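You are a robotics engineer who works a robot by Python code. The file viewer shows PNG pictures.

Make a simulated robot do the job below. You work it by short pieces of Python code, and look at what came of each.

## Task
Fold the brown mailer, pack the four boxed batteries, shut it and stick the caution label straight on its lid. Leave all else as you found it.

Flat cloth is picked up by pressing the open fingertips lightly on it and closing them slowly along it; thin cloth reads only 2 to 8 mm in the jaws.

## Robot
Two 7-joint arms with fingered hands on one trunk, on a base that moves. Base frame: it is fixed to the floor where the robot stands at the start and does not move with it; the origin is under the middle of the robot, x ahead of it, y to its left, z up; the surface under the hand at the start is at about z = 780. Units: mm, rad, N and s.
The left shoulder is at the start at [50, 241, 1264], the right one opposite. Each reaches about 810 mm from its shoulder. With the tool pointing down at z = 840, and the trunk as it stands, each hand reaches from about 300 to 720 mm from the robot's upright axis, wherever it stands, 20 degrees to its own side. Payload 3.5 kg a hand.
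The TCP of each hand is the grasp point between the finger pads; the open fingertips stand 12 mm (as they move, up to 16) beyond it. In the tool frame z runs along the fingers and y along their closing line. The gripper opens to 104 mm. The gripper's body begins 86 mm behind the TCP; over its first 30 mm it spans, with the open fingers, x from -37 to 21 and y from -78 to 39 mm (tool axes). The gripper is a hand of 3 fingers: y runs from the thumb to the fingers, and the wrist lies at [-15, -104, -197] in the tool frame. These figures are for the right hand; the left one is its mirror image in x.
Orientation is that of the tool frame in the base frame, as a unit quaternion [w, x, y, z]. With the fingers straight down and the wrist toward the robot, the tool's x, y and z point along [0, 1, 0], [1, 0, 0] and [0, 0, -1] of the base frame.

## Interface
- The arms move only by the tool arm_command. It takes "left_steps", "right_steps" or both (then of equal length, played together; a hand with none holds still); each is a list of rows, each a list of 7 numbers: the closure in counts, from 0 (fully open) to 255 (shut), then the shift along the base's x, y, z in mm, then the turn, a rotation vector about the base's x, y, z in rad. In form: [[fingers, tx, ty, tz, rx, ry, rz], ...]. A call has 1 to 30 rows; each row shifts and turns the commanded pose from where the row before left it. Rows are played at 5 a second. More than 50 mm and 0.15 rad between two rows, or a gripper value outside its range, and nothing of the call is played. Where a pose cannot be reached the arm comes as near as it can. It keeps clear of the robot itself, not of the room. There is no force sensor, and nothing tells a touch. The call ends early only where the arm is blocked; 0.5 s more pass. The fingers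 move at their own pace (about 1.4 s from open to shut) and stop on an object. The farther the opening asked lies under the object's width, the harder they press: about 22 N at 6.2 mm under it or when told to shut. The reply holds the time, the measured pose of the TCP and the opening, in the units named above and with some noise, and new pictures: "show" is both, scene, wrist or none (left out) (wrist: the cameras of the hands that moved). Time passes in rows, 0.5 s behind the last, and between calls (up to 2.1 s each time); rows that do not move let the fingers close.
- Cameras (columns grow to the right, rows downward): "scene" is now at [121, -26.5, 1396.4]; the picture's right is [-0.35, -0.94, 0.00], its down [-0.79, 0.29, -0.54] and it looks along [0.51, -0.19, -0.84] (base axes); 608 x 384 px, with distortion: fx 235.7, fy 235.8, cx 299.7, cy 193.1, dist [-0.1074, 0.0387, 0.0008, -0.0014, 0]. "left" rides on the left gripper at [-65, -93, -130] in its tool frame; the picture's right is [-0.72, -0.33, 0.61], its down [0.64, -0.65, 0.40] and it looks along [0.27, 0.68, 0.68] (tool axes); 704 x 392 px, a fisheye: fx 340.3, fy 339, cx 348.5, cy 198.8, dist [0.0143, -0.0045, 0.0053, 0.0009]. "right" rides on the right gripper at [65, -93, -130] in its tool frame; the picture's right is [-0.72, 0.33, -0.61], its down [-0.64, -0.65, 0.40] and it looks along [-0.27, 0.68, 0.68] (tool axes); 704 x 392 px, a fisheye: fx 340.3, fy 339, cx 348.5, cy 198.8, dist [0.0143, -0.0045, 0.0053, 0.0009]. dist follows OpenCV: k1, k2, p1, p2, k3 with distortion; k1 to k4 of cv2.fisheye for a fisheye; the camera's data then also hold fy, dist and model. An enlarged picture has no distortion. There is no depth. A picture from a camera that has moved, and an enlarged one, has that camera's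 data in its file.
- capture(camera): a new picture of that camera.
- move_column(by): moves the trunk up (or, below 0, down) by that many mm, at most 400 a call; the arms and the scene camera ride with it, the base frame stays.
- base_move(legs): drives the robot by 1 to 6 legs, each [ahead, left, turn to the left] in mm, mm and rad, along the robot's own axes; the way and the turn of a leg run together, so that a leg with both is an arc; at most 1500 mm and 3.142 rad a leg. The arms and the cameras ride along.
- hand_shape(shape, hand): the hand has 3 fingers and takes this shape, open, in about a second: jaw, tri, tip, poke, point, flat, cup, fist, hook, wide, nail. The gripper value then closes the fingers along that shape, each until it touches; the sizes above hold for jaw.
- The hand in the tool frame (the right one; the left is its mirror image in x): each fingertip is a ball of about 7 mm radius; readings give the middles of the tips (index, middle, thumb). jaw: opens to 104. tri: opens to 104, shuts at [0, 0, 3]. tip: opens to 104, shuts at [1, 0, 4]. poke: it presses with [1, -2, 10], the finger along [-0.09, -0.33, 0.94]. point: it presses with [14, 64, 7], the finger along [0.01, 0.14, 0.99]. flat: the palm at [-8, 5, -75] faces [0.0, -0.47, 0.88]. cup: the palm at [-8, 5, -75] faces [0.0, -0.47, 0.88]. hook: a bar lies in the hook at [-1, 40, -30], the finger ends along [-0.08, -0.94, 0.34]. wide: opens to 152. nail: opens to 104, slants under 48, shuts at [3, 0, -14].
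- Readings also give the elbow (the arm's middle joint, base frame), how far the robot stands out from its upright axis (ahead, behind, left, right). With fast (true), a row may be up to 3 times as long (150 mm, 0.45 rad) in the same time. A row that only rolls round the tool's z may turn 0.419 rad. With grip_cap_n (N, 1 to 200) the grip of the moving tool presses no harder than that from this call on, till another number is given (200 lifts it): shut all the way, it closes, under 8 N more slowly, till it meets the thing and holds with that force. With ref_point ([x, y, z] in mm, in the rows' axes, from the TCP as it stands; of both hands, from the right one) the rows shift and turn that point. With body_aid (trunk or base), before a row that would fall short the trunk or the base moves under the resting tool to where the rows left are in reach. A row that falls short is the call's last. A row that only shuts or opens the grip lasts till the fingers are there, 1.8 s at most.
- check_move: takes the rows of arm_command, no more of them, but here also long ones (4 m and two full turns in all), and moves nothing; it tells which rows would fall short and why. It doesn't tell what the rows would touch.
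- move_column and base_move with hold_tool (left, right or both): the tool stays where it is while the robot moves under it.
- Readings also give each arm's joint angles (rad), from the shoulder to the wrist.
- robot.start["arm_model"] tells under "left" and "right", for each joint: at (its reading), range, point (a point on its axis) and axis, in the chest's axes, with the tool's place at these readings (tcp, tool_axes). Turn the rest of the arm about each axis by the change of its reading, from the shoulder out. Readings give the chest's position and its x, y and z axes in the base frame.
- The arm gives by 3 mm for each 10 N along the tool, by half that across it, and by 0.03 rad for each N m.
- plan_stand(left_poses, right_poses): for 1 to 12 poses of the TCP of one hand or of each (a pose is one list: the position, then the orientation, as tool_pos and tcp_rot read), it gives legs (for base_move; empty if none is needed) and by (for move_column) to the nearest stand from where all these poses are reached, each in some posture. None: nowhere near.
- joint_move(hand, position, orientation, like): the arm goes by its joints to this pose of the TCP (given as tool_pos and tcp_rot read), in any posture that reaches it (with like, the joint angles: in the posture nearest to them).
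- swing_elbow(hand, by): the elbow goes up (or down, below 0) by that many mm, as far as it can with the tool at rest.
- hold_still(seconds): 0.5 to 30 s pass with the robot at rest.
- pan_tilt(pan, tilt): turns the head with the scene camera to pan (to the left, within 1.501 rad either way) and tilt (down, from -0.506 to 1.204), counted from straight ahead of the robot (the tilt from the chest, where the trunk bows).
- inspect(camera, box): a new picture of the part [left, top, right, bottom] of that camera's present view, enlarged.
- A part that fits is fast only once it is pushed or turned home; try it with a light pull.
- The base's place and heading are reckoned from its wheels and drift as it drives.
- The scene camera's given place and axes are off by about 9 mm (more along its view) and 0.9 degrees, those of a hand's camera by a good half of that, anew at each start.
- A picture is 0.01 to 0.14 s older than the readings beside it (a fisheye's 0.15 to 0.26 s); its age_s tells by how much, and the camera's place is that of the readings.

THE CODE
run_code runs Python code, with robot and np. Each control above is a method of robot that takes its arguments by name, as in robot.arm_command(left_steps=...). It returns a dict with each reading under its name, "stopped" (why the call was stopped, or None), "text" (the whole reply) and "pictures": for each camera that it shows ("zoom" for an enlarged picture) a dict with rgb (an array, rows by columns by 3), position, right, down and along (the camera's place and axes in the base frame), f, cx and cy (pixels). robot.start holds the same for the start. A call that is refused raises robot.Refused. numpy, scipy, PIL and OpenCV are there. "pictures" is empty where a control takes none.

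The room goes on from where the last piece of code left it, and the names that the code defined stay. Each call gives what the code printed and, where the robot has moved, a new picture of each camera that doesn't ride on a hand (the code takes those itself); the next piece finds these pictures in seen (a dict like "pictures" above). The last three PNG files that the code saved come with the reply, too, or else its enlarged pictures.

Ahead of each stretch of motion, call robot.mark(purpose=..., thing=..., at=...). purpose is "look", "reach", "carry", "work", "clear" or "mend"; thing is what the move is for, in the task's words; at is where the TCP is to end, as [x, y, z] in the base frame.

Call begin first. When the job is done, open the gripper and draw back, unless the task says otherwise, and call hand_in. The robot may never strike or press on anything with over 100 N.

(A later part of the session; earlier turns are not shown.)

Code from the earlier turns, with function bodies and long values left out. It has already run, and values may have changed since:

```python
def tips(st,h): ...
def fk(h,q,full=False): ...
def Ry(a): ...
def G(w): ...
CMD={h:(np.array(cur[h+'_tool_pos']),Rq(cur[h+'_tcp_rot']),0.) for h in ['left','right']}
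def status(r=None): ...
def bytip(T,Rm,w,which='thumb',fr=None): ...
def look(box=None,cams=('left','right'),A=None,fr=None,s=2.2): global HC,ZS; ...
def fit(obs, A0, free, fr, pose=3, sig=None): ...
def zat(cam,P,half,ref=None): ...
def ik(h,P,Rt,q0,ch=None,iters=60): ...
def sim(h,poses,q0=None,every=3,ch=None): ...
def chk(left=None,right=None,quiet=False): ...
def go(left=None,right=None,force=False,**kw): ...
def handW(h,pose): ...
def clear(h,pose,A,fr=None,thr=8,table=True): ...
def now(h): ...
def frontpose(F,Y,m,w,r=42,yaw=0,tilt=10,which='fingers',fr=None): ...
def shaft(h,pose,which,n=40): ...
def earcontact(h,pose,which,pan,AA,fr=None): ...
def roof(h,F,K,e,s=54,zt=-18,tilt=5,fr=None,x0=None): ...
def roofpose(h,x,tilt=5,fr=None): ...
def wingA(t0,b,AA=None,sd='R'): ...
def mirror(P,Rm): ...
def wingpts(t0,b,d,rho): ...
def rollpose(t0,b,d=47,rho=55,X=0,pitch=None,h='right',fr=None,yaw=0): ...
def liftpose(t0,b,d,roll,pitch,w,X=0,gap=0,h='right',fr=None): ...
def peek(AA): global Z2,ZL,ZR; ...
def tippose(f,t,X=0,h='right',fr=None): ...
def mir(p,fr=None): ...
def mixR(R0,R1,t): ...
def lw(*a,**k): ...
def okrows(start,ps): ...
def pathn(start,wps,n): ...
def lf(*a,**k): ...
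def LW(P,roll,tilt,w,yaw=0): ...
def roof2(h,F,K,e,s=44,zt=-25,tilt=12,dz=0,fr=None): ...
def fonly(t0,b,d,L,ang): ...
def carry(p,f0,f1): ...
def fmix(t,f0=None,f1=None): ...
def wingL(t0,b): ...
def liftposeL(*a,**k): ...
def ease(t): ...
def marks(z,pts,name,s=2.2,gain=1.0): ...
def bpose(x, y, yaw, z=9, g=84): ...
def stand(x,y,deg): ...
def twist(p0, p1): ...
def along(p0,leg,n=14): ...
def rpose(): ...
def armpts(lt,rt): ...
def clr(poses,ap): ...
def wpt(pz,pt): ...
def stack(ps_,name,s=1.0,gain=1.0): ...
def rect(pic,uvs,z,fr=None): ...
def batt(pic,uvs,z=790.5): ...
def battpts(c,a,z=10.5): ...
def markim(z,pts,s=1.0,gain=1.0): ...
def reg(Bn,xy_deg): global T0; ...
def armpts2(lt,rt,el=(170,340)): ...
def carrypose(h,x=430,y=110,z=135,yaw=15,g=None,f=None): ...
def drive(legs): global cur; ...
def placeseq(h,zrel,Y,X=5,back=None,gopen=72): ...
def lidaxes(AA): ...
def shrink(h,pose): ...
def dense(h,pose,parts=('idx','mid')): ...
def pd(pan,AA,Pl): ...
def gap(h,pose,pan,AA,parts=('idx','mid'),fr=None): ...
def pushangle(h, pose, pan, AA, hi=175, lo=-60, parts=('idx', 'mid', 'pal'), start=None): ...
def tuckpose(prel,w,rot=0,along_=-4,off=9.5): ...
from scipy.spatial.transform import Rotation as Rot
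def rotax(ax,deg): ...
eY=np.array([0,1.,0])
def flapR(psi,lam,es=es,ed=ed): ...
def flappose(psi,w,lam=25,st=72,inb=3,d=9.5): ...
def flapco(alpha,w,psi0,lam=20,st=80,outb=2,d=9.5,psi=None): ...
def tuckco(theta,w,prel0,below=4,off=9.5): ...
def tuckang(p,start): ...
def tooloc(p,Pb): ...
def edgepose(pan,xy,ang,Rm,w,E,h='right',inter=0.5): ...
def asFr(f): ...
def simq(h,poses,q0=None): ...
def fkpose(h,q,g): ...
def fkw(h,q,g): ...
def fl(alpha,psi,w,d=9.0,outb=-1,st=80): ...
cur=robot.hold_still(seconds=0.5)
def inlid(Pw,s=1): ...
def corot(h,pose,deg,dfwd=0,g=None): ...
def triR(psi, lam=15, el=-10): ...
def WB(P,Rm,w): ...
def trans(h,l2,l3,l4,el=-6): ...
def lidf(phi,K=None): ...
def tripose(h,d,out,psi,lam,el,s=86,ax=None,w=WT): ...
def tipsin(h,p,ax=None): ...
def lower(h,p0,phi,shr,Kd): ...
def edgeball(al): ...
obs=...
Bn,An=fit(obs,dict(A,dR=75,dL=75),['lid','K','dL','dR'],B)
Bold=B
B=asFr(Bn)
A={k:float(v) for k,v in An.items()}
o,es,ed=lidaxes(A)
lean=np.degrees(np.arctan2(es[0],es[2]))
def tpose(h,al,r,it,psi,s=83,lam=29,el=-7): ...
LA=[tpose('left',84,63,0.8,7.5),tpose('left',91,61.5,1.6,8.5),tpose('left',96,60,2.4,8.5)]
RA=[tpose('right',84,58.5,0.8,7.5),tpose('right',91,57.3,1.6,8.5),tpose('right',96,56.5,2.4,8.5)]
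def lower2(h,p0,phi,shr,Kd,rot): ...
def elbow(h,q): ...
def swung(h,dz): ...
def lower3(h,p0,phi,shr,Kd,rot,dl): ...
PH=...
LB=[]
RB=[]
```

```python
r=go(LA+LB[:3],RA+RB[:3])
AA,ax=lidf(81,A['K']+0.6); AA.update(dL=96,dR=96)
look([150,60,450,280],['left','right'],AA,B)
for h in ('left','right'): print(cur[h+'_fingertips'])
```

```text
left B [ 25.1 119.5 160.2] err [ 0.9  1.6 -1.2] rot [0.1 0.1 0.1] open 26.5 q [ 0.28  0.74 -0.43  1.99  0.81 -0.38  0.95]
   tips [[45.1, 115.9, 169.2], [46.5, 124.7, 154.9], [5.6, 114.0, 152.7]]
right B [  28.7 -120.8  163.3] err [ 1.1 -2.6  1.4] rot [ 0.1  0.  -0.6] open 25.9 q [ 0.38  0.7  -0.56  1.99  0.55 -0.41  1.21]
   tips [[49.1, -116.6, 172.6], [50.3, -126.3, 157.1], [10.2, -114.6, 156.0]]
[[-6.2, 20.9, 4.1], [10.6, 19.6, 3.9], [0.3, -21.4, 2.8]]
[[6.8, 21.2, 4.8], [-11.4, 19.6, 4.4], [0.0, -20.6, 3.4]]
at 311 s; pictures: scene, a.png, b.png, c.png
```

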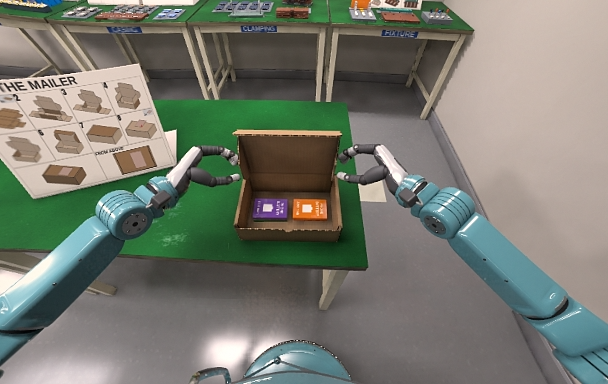

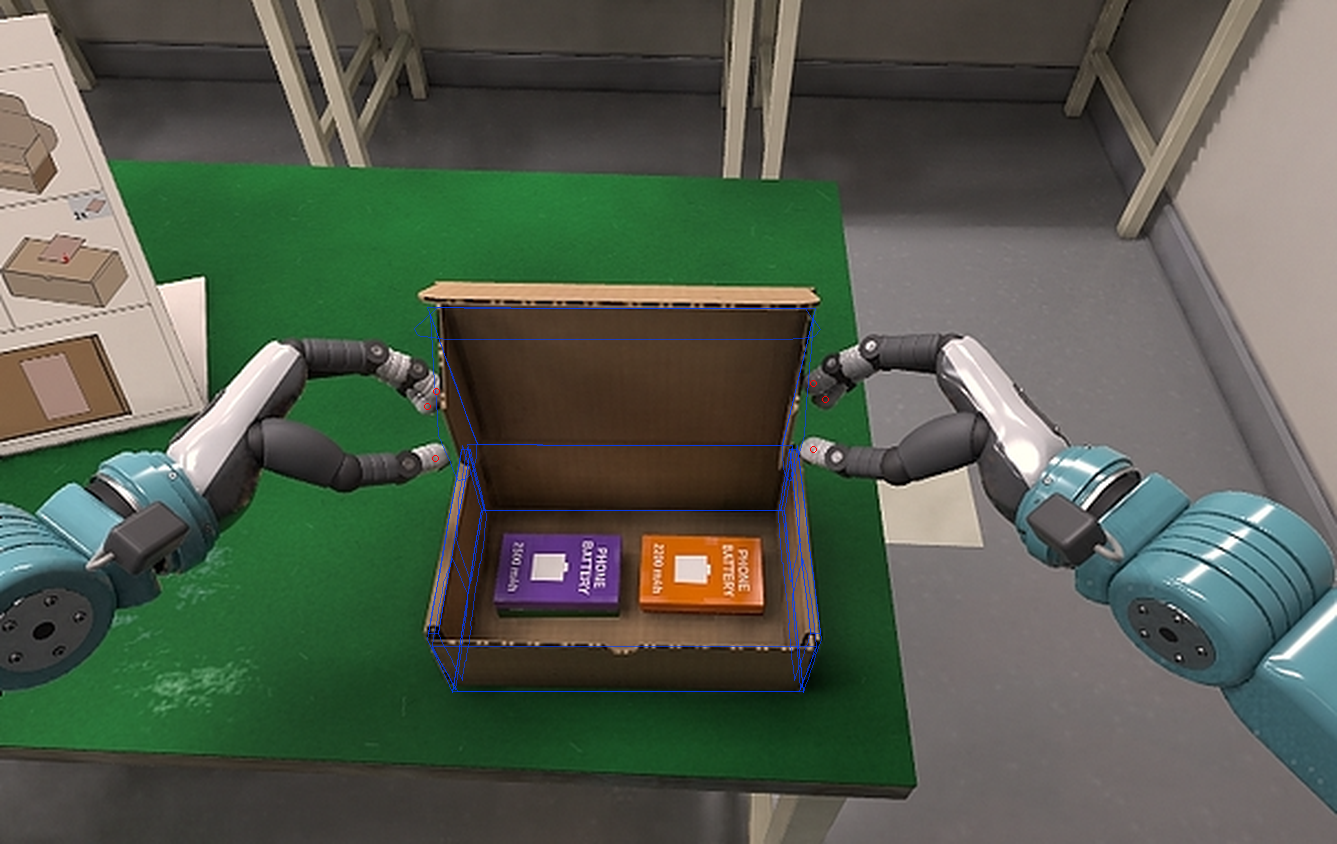

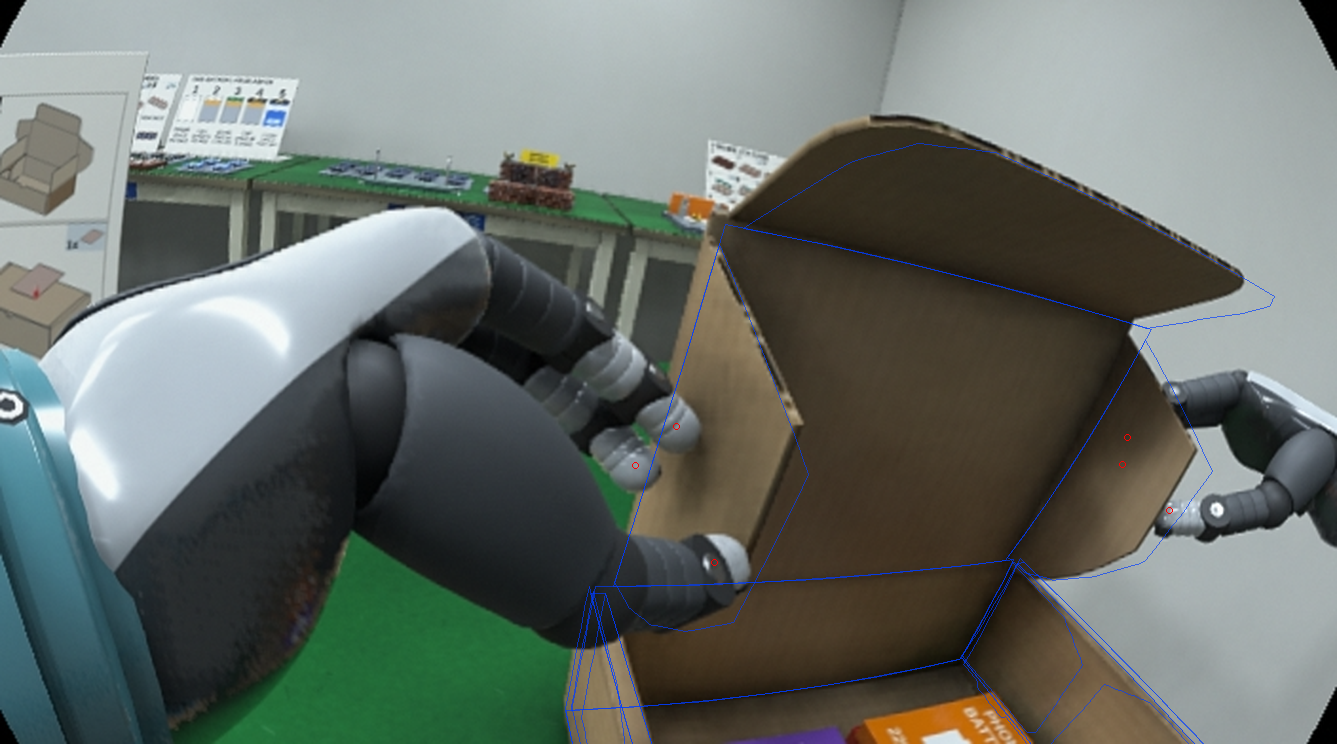

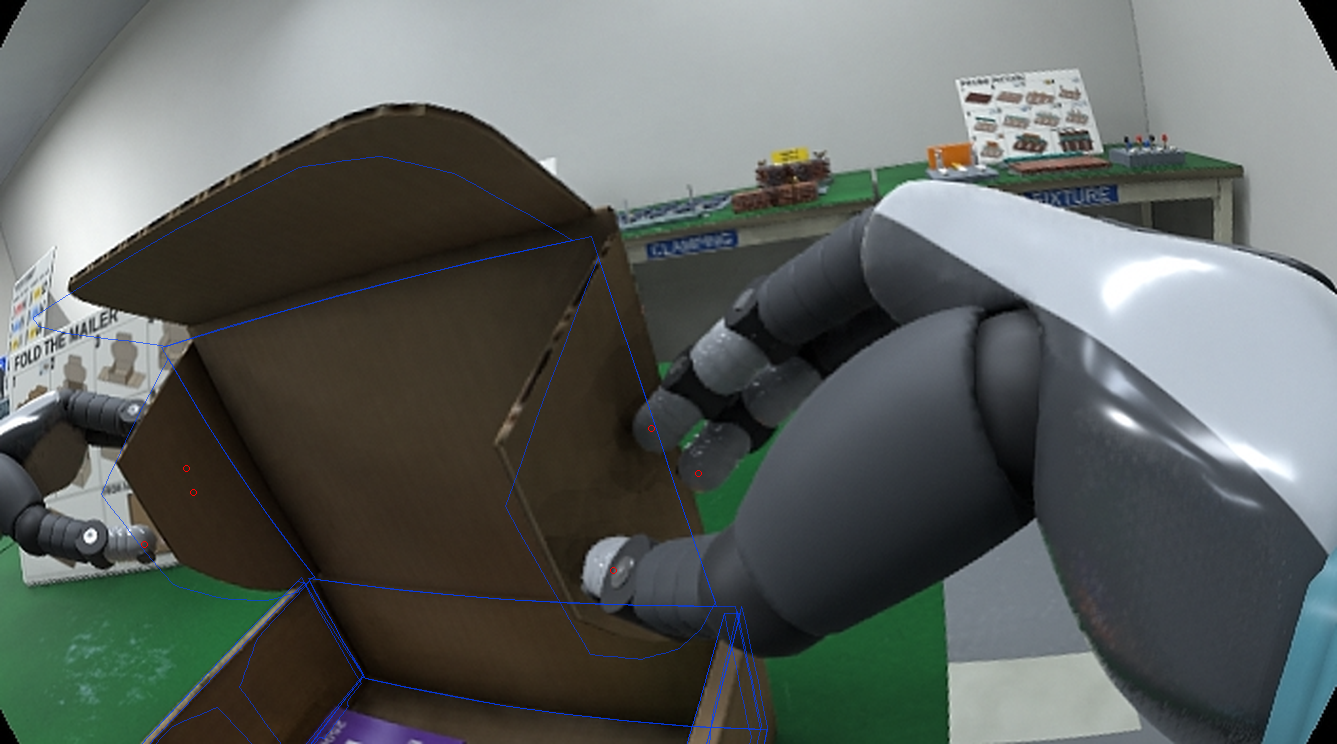

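```python
obs=[(ZS,2.2,'F',(-154.07,118.29),(429,642)),(ZS,2.2,'F',(-154.07,-118.29),(815,647)),(ZS,2.2,'base',(-77.5,-119),(801,690)),(ZS,2.2,'base',(-77.5,119),(451,686)),
     (ZS,2.2,'dL',(272.85,177.9),(443,406)),(ZS,2.2,'dR',(272.85,-177.9),(796,410)),(ZS,2.2,'tuck',(375.73,84.5),(446,299)),(ZS,2.2,'tuck',(375.73,-84.5),(790,303)),
     (HC['left'],1.9,'lid',(303.17,109.5),(717,211)),(HC['left'],1.9,'dL',(272.85,177.9),(801,425)),(HC['left'],1.9,'dR',(272.85,-177.9),(1196,449)),(HC['left'],1.9,'lid',(303.17,-109.5),(1131,321)),
     (HC['right'],1.9,'lid',(303.17,-109.5),(609,209)),(HC['right'],1.9,'dR',(272.85,-177.9),(498,446)),(HC['right'],1.9,'dR',(220.67,-177.9),(578,617)),(HC['right'],1.9,'dL',(272.85,177.9),(118,462))]
Bn,An=fit(obs,AA,['lid','K','dL','dR'],B)
Bold=B; B=asFr(Bn); A={k:float(v) for k,v in An.items()}
o,es,ed=lidaxes(A); lean=np.degrees(np.arctan2(es[0],es[2])); flapR.__defaults__=(es,ed); print(lean,o,Bold.l(B.o))
for h,s in (('left',1),('right',-1)): print(h,'tips (s,d,out)',[inlid(t,s).tolist() for t in tips(cur,h)],tipsin(h,CMD[h]))
za=zat('scene',tips(cur,'left')[0],22); zb=zat('scene',tips(cur,'right')[0],22)
stack([za,zb],'a.png',s=1.2,gain=1.3)
za=zat('left',(np.array(tips(cur,'left')[0])+tips(cur,'left')[2])/2,75); zb=zat('right',(np.array(tips(cur,'right')[0])+tips(cur,'right')[2])/2,75)
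stack([za,zb],'b.png',gain=1.3)
```

```text
res [3.  0.6 1.8 4.7 2.1 1.6 2.6 2.6 1.6 1.8 2.7 0.8 4.9 1.  1.1 0.8]
pose in T [  35.6 -181.3    0. ] yaw 1.0 pitch,roll [0. 0.] {'F': 86.5, 'K': 90.4, 'lid': 2.4, 'dR': 100.7, 'eFR': 90.0, 'eFL': 90.0, 'eKR': 90.0, 'oR': 90.0, 'tR': 90.0, 'iR': 90.0, 'eKL': 90.0, 'oL': 90.0, 'tL': 90.0, 'iL': 90.0, 'dL': 97.3, 'tuck': 52.6}
-2.7236981972222813 [77.0468  0.     78.2335] [ 1.7157 -0.6144  0.    ]
left tips (s,d,out) [[92.5, 31.0, 6.3], [78.2, 30.4, 15.1], [78.0, 71.1, 3.8]] [[93.7, 32.3, 5.0], [79.3, 30.3, 13.8], [79.4, 72.1, 2.1]]
right tips (s,d,out) [[95.6, 23.5, 4.5], [80.0, 22.9, 14.1], [80.9, 63.2, 3.1]] [[93.9, 25.6, 2.9], [79.5, 23.3, 11.6], [79.7, 65.4, 1.2]]
at 311 s; pictures: a.png, b.png
```

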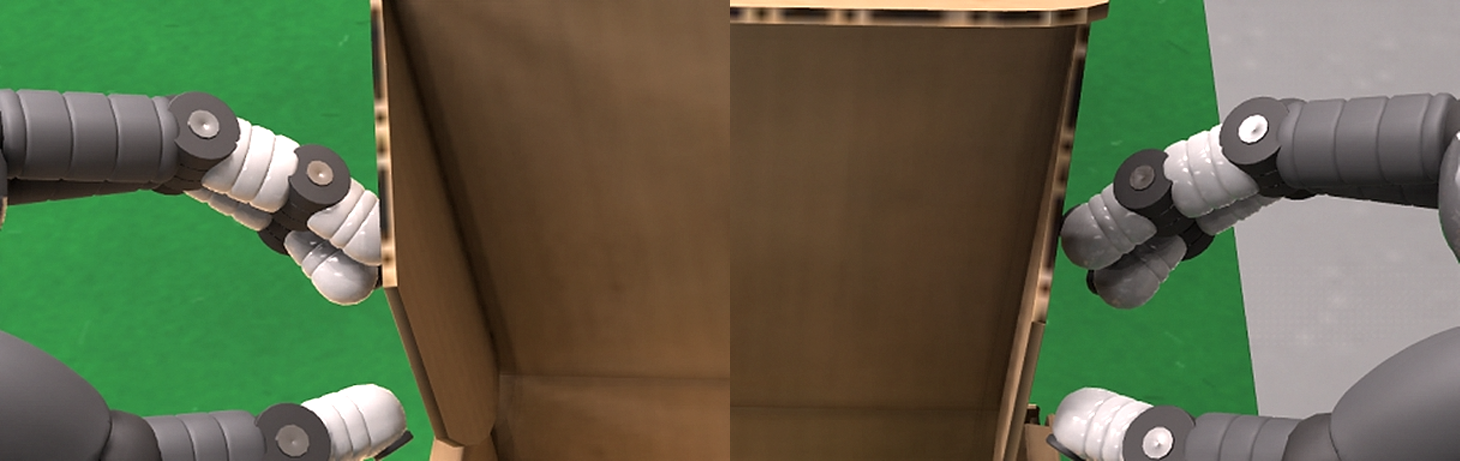

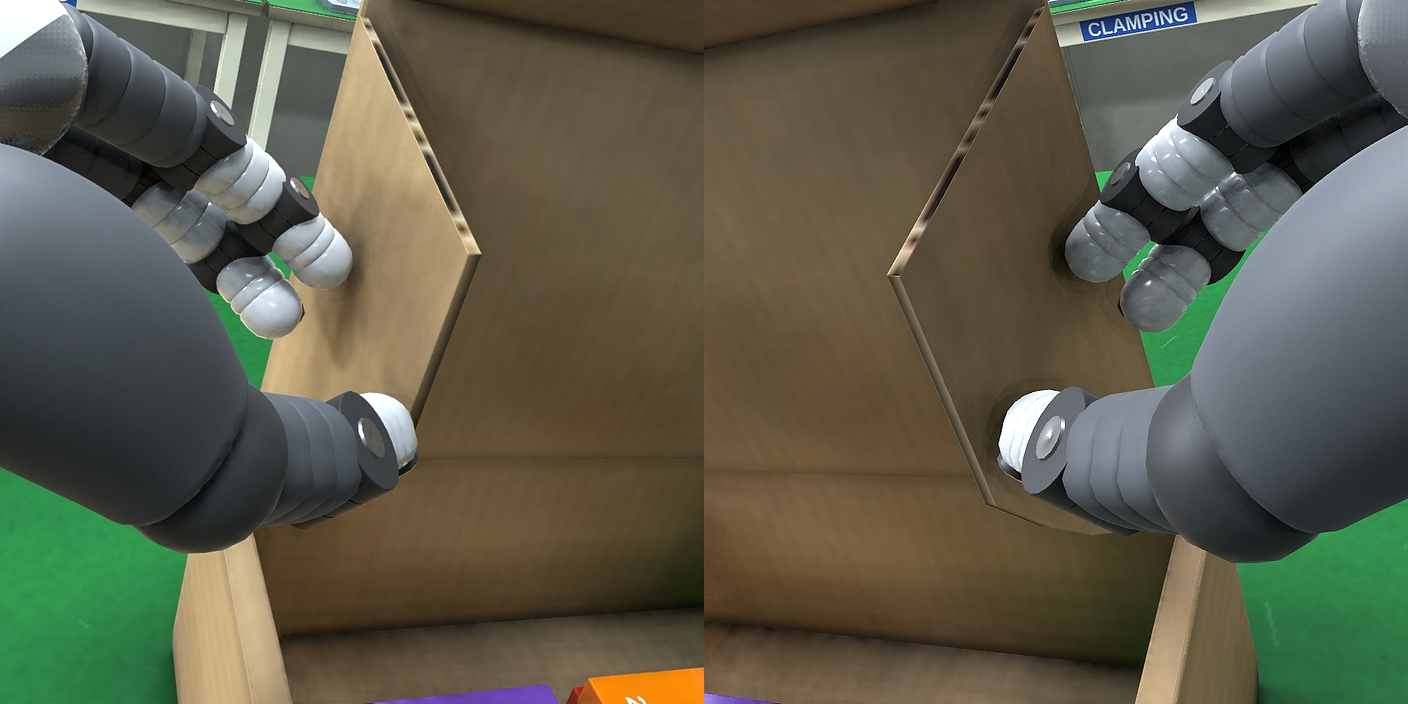

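```python
za=zat('right',B.w([68,111,80]),22); zb=zat('left',B.w([68,-111,80]),22)
stack([za,zb],'a.png',gain=2.0)
za=zat('scene',B.w([62,111,82]),14); zb=zat('scene',B.w([62,-111,82]),14)
stack([za,zb],'b.png',s=1.2,gain=1.8)
```

```text
at 311 s; pictures: a.png, b.png
```

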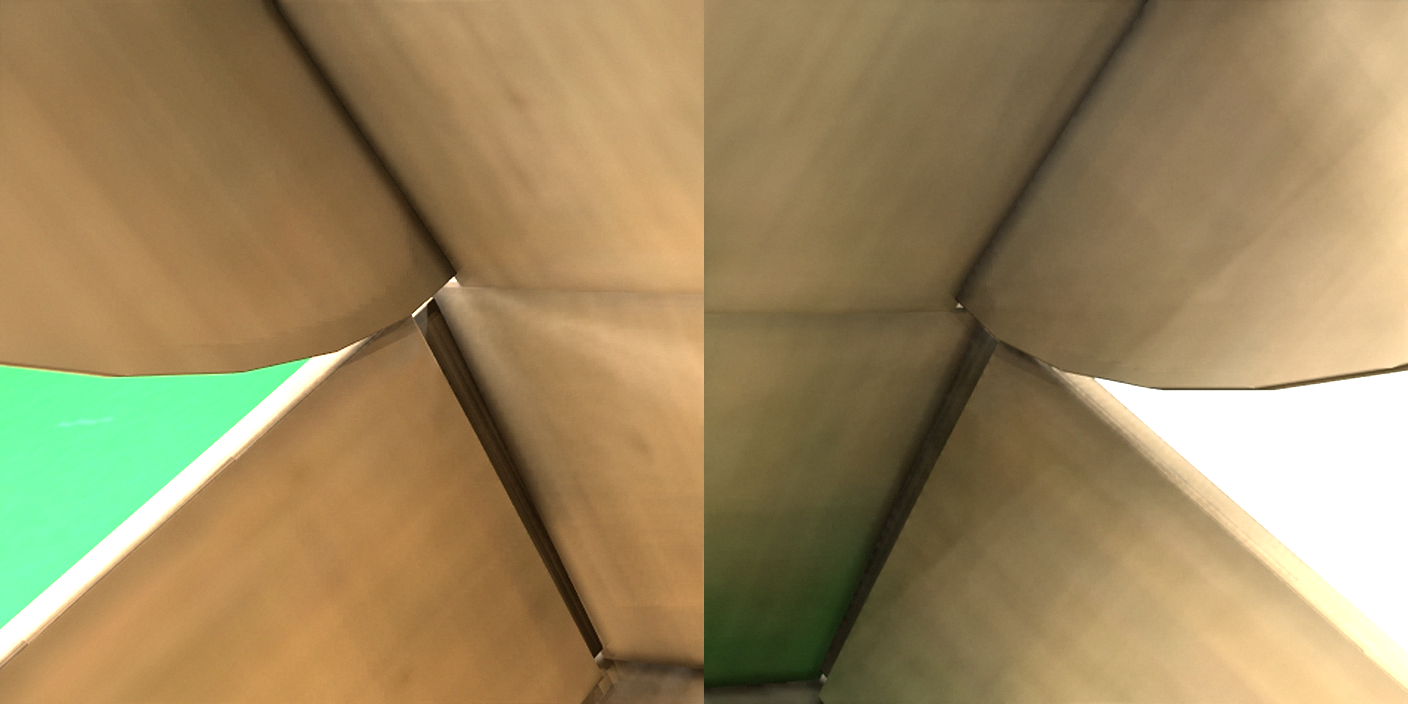

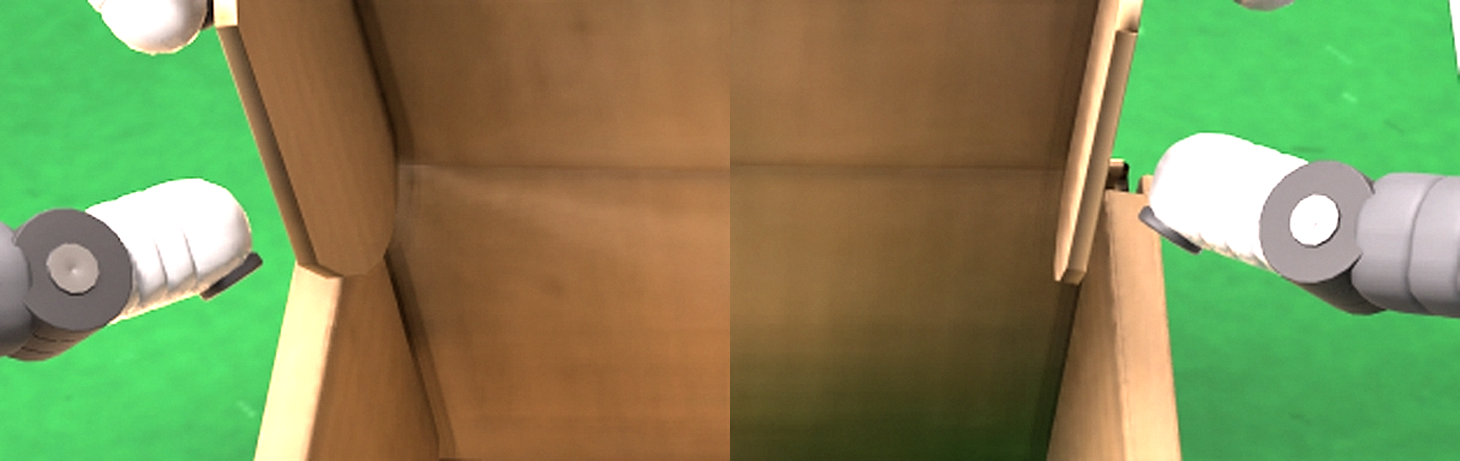

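```python
Arest=dict(A,K=87.5,lid=-1.5,dL=52,dR=52)
axr=lidaxes(Arest); print(axr)
def Tpose(h,ax,F,Tb,psi=10):
    # F: (s,d,out) of middle fingertip, Tb: (s,d,out) of thumb ball; right hand, mirrored for left
    o_,es_,ed_=ax
    f=lambda v:o_+es_*v[0]+ed_*v[1]+eY*(-(110.83+v[2]))
    Pf,Pt=f(F),f(Tb); L=np.linalg.norm(Pf-Pt); w=np.sqrt(L*L-121)-15
    v=(Pf-Pt)/L
    zin=eY*np.cos(np.radians(psi))-ed_*np.sin(np.radians(psi))
    z=zin-v*(zin@v); z/=np.linalg.norm(z); x=np.cross(v,z); R0=np.column_stack([x,v,z])
    vt=np.array([-11,w+15,1.2]); vt/=np.linalg.norm(vt)
    Rc=Rot.align_vectors([[0,1,0],[0,0,1]],[vt,[0,0,1]],weights=[100,1])[0].as_matrix()
    Rm=R0@Rc
    p=bytip(Pt,Rm,w,fr=B)
    return (p if h=='right' else mir(p)),w
def thumbon(th,t,extra=0):
    a=np.radians(th); return 148.6+t*np.cos(a)+(8.5+extra)*np.sin(a), t*np.sin(a)-(8.5+extra)*np.cos(a)
ts,td=thumbon(52.6,28,4)
pT,wT=Tpose('right',axr,(100,42,2.0),(ts,td,-19)); print(wT,tipsin('right',pT,axr),np.round(B.R.T@pT[1],2),np.round(B.l(pT[0]+pT[1]@np.array([-15,-104,-197]))))
print(clear('right',pT,dict(Arest,dR=96,dL=96),B,thr=10))
Pout=(pT[0]+B.R@(axr[2]*(-14)+eY*(-50)+axr[1]*3),pT[1],pT[2]); print(tipsin('right',Pout,axr),clear('right',Pout,Arest,B,thr=15))
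def roll(h):
    m=(lambda p:p) if h=='right' else mir
    pc=m(CMD[h]); p1=(pc[0]+B.R@np.array([4,-22,1.]),pc[1],pc[2]); p2=(pc[0]+B.R@np.array([16,-50,8.]),mixR(pc[1],Pout[1],0.12),G(32))
    p3=((p2[0]+Pout[0])/2+B.R@np.array([0,-14,0]),mixR(pc[1],Pout[1],0.55),G(48))
    return [m(q) for q in [p1]+pathn(p1,[p2,p3,Pout],12)]
TL=roll('left'); TR=roll('right')
for h,T_ in (('left',TL),('right',TR)):
    print(len(T_),[clear(h,q,Arest,B,thr=5) for q in T_]); sim(h,T_,every=2)
chk(TL,TR)
```

```text
(array([80.8922,  0.    , 78.1617]), array([0.0698, 0.    , 0.9976]), array([-0.9976,  0.    ,  0.0698]))
67.30272956318989 [[97.3, 25.5, 5.0], [100.1, 42.0, 2.2], [175.7, 14.7, -18.4]] [[ 0.96 -0.27  0.05]
 [-0.13 -0.29  0.95]
 [-0.24 -0.92 -0.31]] [  71. -262.  377.]
['tuck-:thb0 4', 'dR-:mid0 -1']
[[100.3, 11.5, 55.0], [103.1, 28.0, 52.2], [178.7, 0.7, 31.6]] []
15 [['dL-:idx0 -7'], [], [], [], [], [], ['dL-:thb0 3'], ['dL-:thb0 5'], [], [], [], [], [], [], []]
0 [ 0.31  0.83 -0.46  1.96  0.92 -0.31  0.92] err 0.000 reach 370
2 [ 0.36  0.84 -0.36  1.96  0.98 -0.61  1.15] err 0.000 reach 371
4 [ 0.49  0.81 -0.36  1.95  1.   -0.91  1.39] err 0.000 reach 374
6 [ 0.64  0.77 -0.39  1.87  1.08 -1.17  1.59] err 0.000 reach 391
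8 [ 0.8   0.72 -0.43  1.74  1.17 -1.41  1.77] err 0.000 reach 418
10 [ 0.94  0.64 -0.46  1.57  1.26 -1.6   1.92] err 0.000 reach 452
12 [ 1.07  0.56 -0.49  1.35  1.34 -1.76  2.07] err 0.000 reach 489
14 [ 1.18  0.46 -0.5   1.09  1.4  -1.89  2.21] err 0.000 reach 526
15 [['dR-:idx0 -8'], [], [], ['dR-:thb0 5'], ['dR-:thb0 4'], ['dR-:thb0 3'], ['dR-:thb0 1'], [], [], [], [], [], [], [], []]
0 [ 0.41  0.78 -0.59  1.97  0.64 -0.34  1.19] err 0.000 reach 370
2 [ 0.48  0.83 -0.54  1.98  0.79 -0.59  1.36] err 0.000 reach 368
4 [ 0.59  0.8  -0.52  1.96  0.89 -0.88  1.55] err 0.000 reach 370
6 [ 0.72  0.75 -0.52  1.9   1.01 -1.14  1.72] err 0.000 reach 385
8 [ 0.85  0.69 -0.54  1.78  1.13 -1.36  1.88] err 0.000 reach 411
10 [ 0.97  0.62 -0.55  1.61  1.24 -1.55  2.03] err 0.000 reach 444
12 [ 1.08  0.53 -0.56  1.41  1.34 -1.7   2.17] err 0.000 reach 480
14 [ 1.17  0.44 -0.56  1.17  1.43 -1.82  2.31] err 0.000 reach 515
15 rows: ['every row is in reach']
at 311 s; pictures: scene
```

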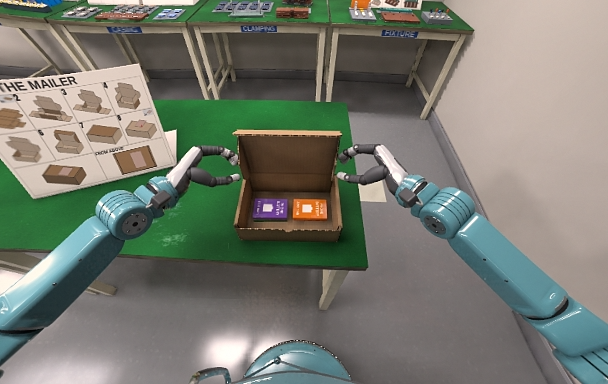

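```python
pT,wT=Tpose('right',axr,(100,42,2.0),(ts,td,-19),psi=14); print(wT,tipsin('right',pT,axr))
Pout=(pT[0]+B.R@(axr[2]*(-10)+eY*(-46)+axr[1]*4),pT[1],pT[2]); print(tipsin('right',Pout,axr),clear('right',Pout,Arest,B,thr=15))
def roll(h):
    m=(lambda p:p) if h=='right' else mir
    pc=m(CMD[h]); p1=(pc[0]+B.R@np.array([4,-24,1.]),pc[1],pc[2]); p2=(pc[0]+B.R@np.array([14,-56,8.]),mixR(pc[1],Pout[1],0.12),G(32))
    p3=((p2[0]+Pout[0])/2+B.R@np.array([0,-20,0]),mixR(pc[1],Pout[1],0.55),G(48))
    return [m(q) for q in [p1]+pathn(p1,[p2,p3,Pout],12)]
TL=roll('left'); TR=roll('right')
def rigid(p,ax0,ax1):
    M0=np.column_stack([ax0[1],eY,ax0[2]]); M1=np.column_stack([ax1[1],eY,ax1[2]]); Rm=M1@M0.T
    return (B.w(ax1[0]+Rm@(B.l(p[0])-ax0[0])),B.R@Rm@B.R.T@p[1],p[2])
low=[rigid(pT,axr,lidf(ph,90)[1]) for ph in (87,80,73,66,59,52,45,38)]
for h,T_ in (('left',TL+[mir(pT)]+[mir(q) for q in low]),('right',TR+[pT]+low)):
    print([clear(h,q,Arest,B,thr=5) for q in T_[:15]]); qs=simq(h,T_); print([round(float(q[0][5]),2) for q in qs],np.round(qs[-1][0],2),max(q[1] for q in qs))
if chk(TL+[mir(pT)]+[mir(q) for q in low],TR+[pT]+low):
    robot.mark(purpose='mend',thing='dust flaps and lid of the mailer',at=[float(v) for v in Pout[0]])
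    r=go(TL,TR)
    look([150,40,450,260],['left','right'],Arest,B)
```

```text
67.30272956318989 [[97.7, 25.6, 6.1], [100.1, 42.0, 2.2], [175.7, 14.7, -18.4]]
[[101.7, 15.6, 52.1], [104.1, 32.0, 48.2], [179.7, 4.7, 27.6]] ['dR-:mid0 10']
[['dL+:idx0 -8'], [], [], [], [], [], [], [], [], [], [], [], [], [], []]
[-0.3, -0.43, -0.58, -0.74, -0.88, -1.02, -1.15, -1.27, -1.39, -1.49, -1.58, -1.67, -1.74, -1.81, -1.86, -1.83, -1.76, -1.67, -1.57, -1.45, -1.32, -1.17, -1.01, -0.83] [ 0.08  0.69 -0.3   2.23  0.78 -0.83  2.12] 0.00035079092959500066
[['dR+:idx0 -7'], [], [], [], [], [], [], [], [], [], [], [], [], [], []]
[-0.33, -0.43, -0.57, -0.72, -0.86, -1.0, -1.13, -1.24, -1.35, -1.45, -1.54, -1.62, -1.69, -1.76, -1.81, -1.77, -1.7, -1.62, -1.52, -1.42, -1.29, -1.16, -1.0, -0.83] [ 0.19  0.69 -0.5   2.26  0.55 -0.83  2.35] 0.00028187133890335536
24 rows: ['every row is in reach']
left B [ 76.6 153.1 219.9] err [-0.6  0.2 -0.5] rot [0.2 0.1 0.1] open 66.5 q [ 1.15  0.51 -0.54  1.22  1.43 -1.83  2.33]
   tips [[71.6, 162.5, 180.9], [55.6, 159.3, 183.1], [88.3, 137.8, 256.4]]
right B [  76.8 -152.6  220.8] err [-0.4  0.3  0.4] rot [ 0.1  0.5 -0.1] open 66.6 q [ 1.13  0.44 -0.53  1.28  1.39 -1.82  2.43]
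   tips [[72.0, -162.0, 181.2], [55.0, -158.6, 185.1], [89.2, -137.0, 257.9]]
at 315 s; pictures: scene, a.png, b.png, c.png
```

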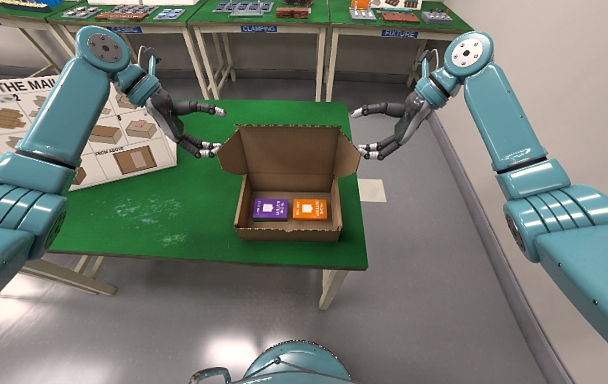

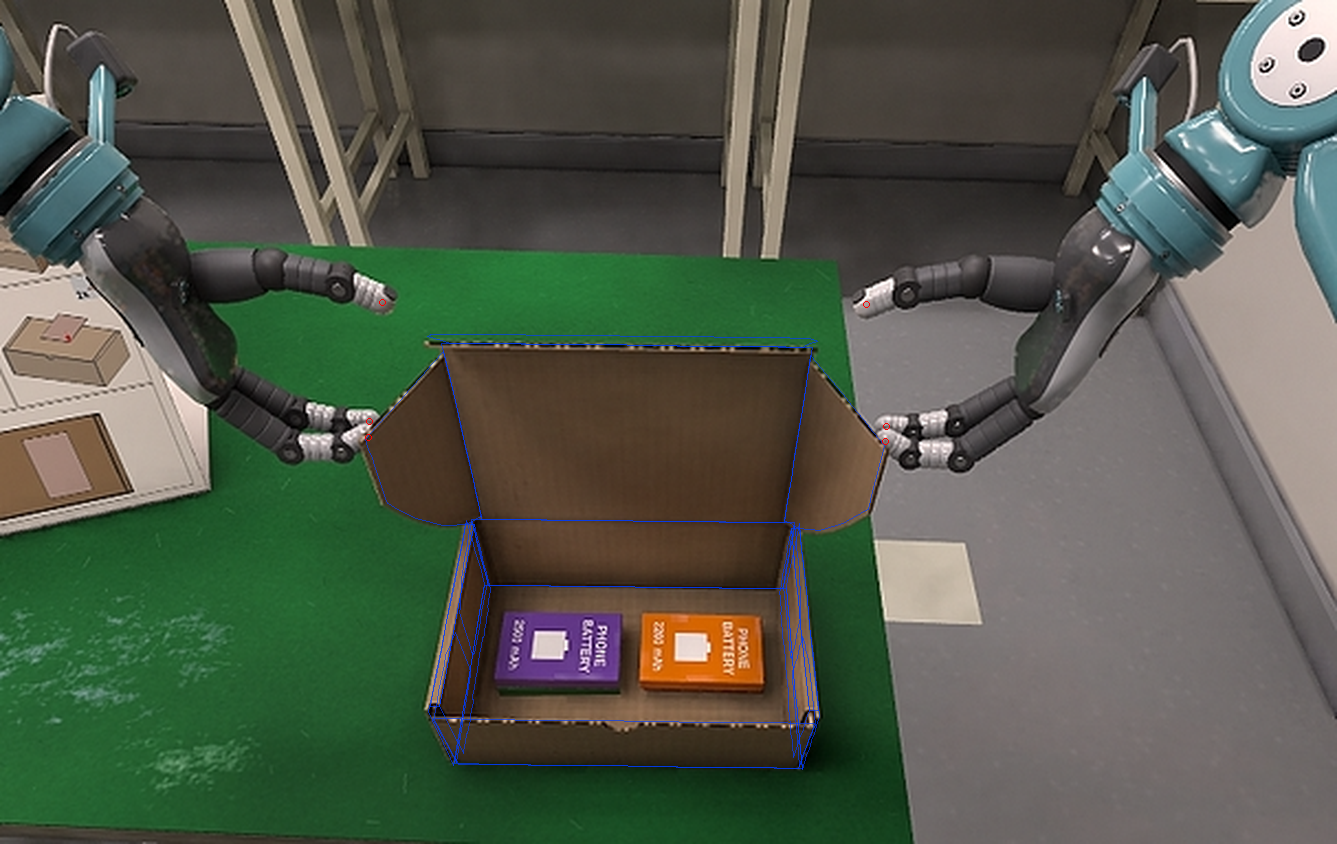

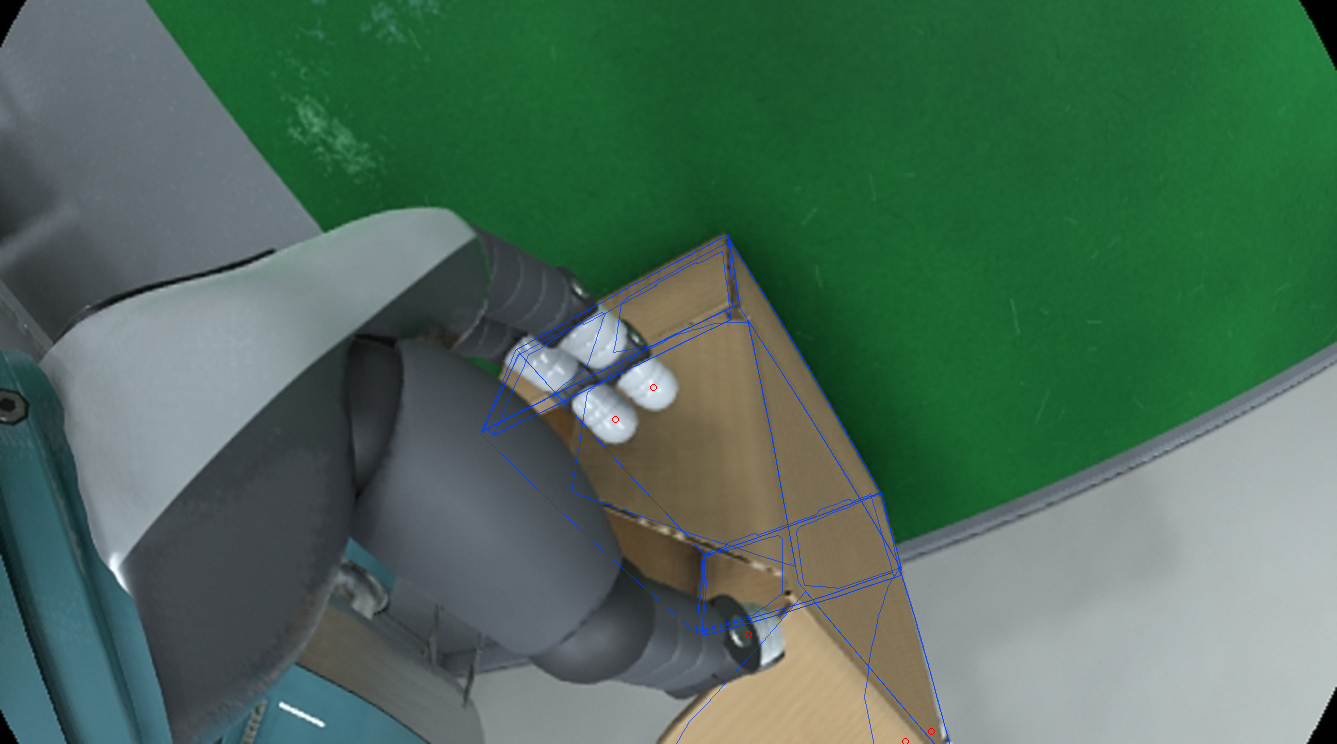

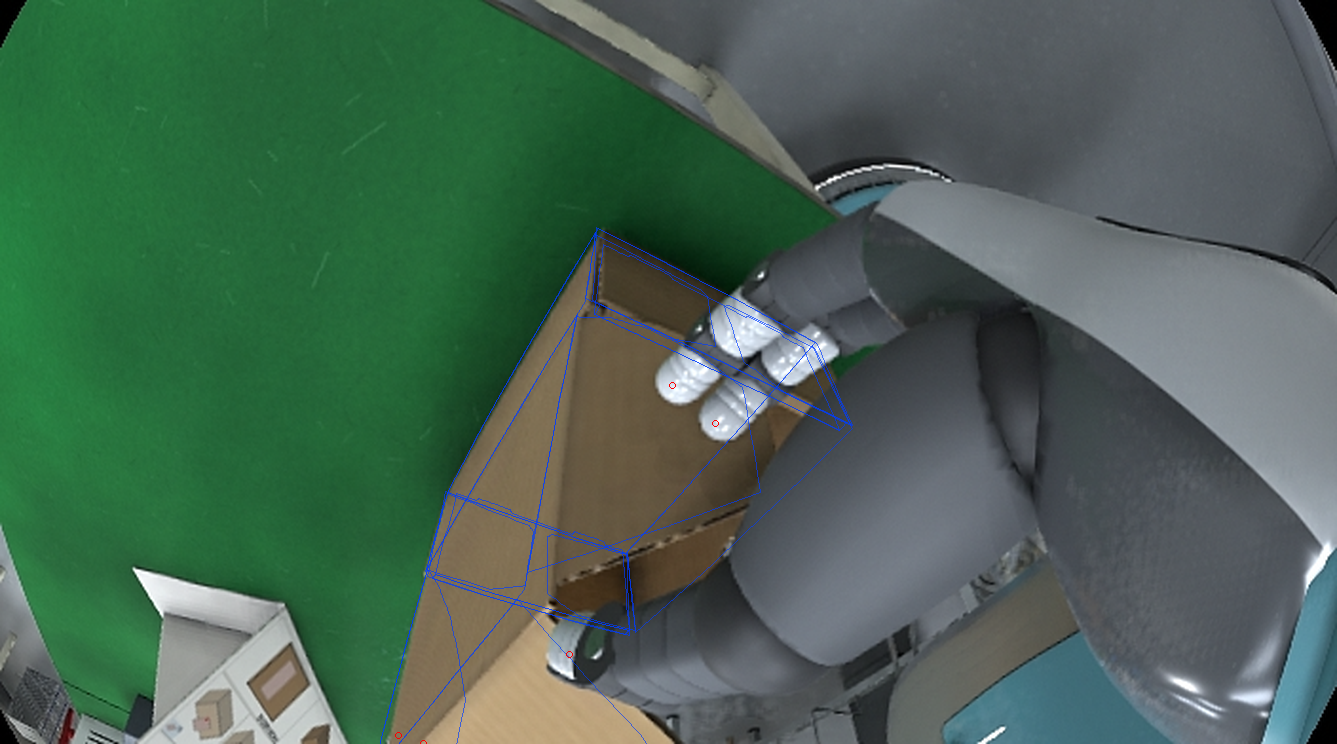

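```python
status()
print(A); print(Arest)
```

```text
left B [ 76.6 153.1 219.9] err [-0.6  0.2 -0.5] rot [0.2 0.1 0.1] open 66.5 q [ 1.15  0.51 -0.54  1.22  1.43 -1.83  2.33]
   tips [[71.6, 162.5, 180.9], [55.6, 159.3, 183.1], [88.3, 137.8, 256.4]]
right B [  76.8 -152.6  220.8] err [-0.4  0.3  0.4] rot [ 0.1  0.5 -0.1] open 66.6 q [ 1.13  0.44 -0.53  1.28  1.39 -1.82  2.43]
   tips [[72.0, -162.0, 181.2], [55.0, -158.6, 185.1], [89.2, -137.0, 257.9]]
{'F': 86.5, 'K': 90.3609028223821, 'lid': 2.3627953748401787, 'dR': 100.65890263779627, 'eFR': 90.0, 'eFL': 90.0, 'eKR': 90.0, 'oR': 90.0, 'tR': 90.0, 'iR': 90.0, 'eKL': 90.0, 'oL': 90.0, 'tL': 90.0, 'iL': 90.0, 'dL': 97.27724611202547, 'tuck': 52.64166372764461}
{'F': 86.5, 'K': 87.5, 'lid': -1.5, 'dR': 52, 'eFR': 90.0, 'eFL': 90.0, 'eKR': 90.0, 'oR': 90.0, 'tR': 90.0, 'iR': 90.0, 'eKL': 90.0, 'oL': 90.0, 'tL': 90.0, 'iL': 90.0, 'dL': 52, 'tuck': 52.64166372764461}
at 315 s; pictures: none, as the robot has not moved
```

```python
look([150,40,450,260],A=Arest,fr=B)
print('axr',axr)
print('pT',B.l(pT[0]),pT[2],tipsin('right',pT,axr))
print('Pout',B.l(Pout[0]),tipsin('right',Pout,axr))
print(ts,td)
print(len(low),[B.l(p[0]).round(0) for p in low])
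```

```text
axr (array([80.8922,  0.    , 78.1617]), array([0.0698, 0.    , 0.9976]), array([-0.9976,  0.    ,  0.0698]))
pT [  66.9556 -106.9149  217.1106] 90.0 [[97.7, 25.6, 6.1], [100.1, 42.0, 2.2], [175.7, 14.7, -18.4]]
Pout [  77.2102 -152.9149  220.4033] [[101.7, 15.6, 52.1], [104.1, 32.0, 48.2], [179.7, 4.7, 27.6]]
175.53670626894473 14.651411378450623
8 [array([  47., -107.,  214.]), array([  30., -107.,  210.]), array([  15., -107.,  203.]), array([  -0., -107.,  194.]), array([ -14., -107.,  184.]), array([ -26., -107.,  172.]), array([ -36., -107.,  159.]), array([ -45., -107.,  144.])]
at 315 s; pictures: a.png, b.png, c.png
```

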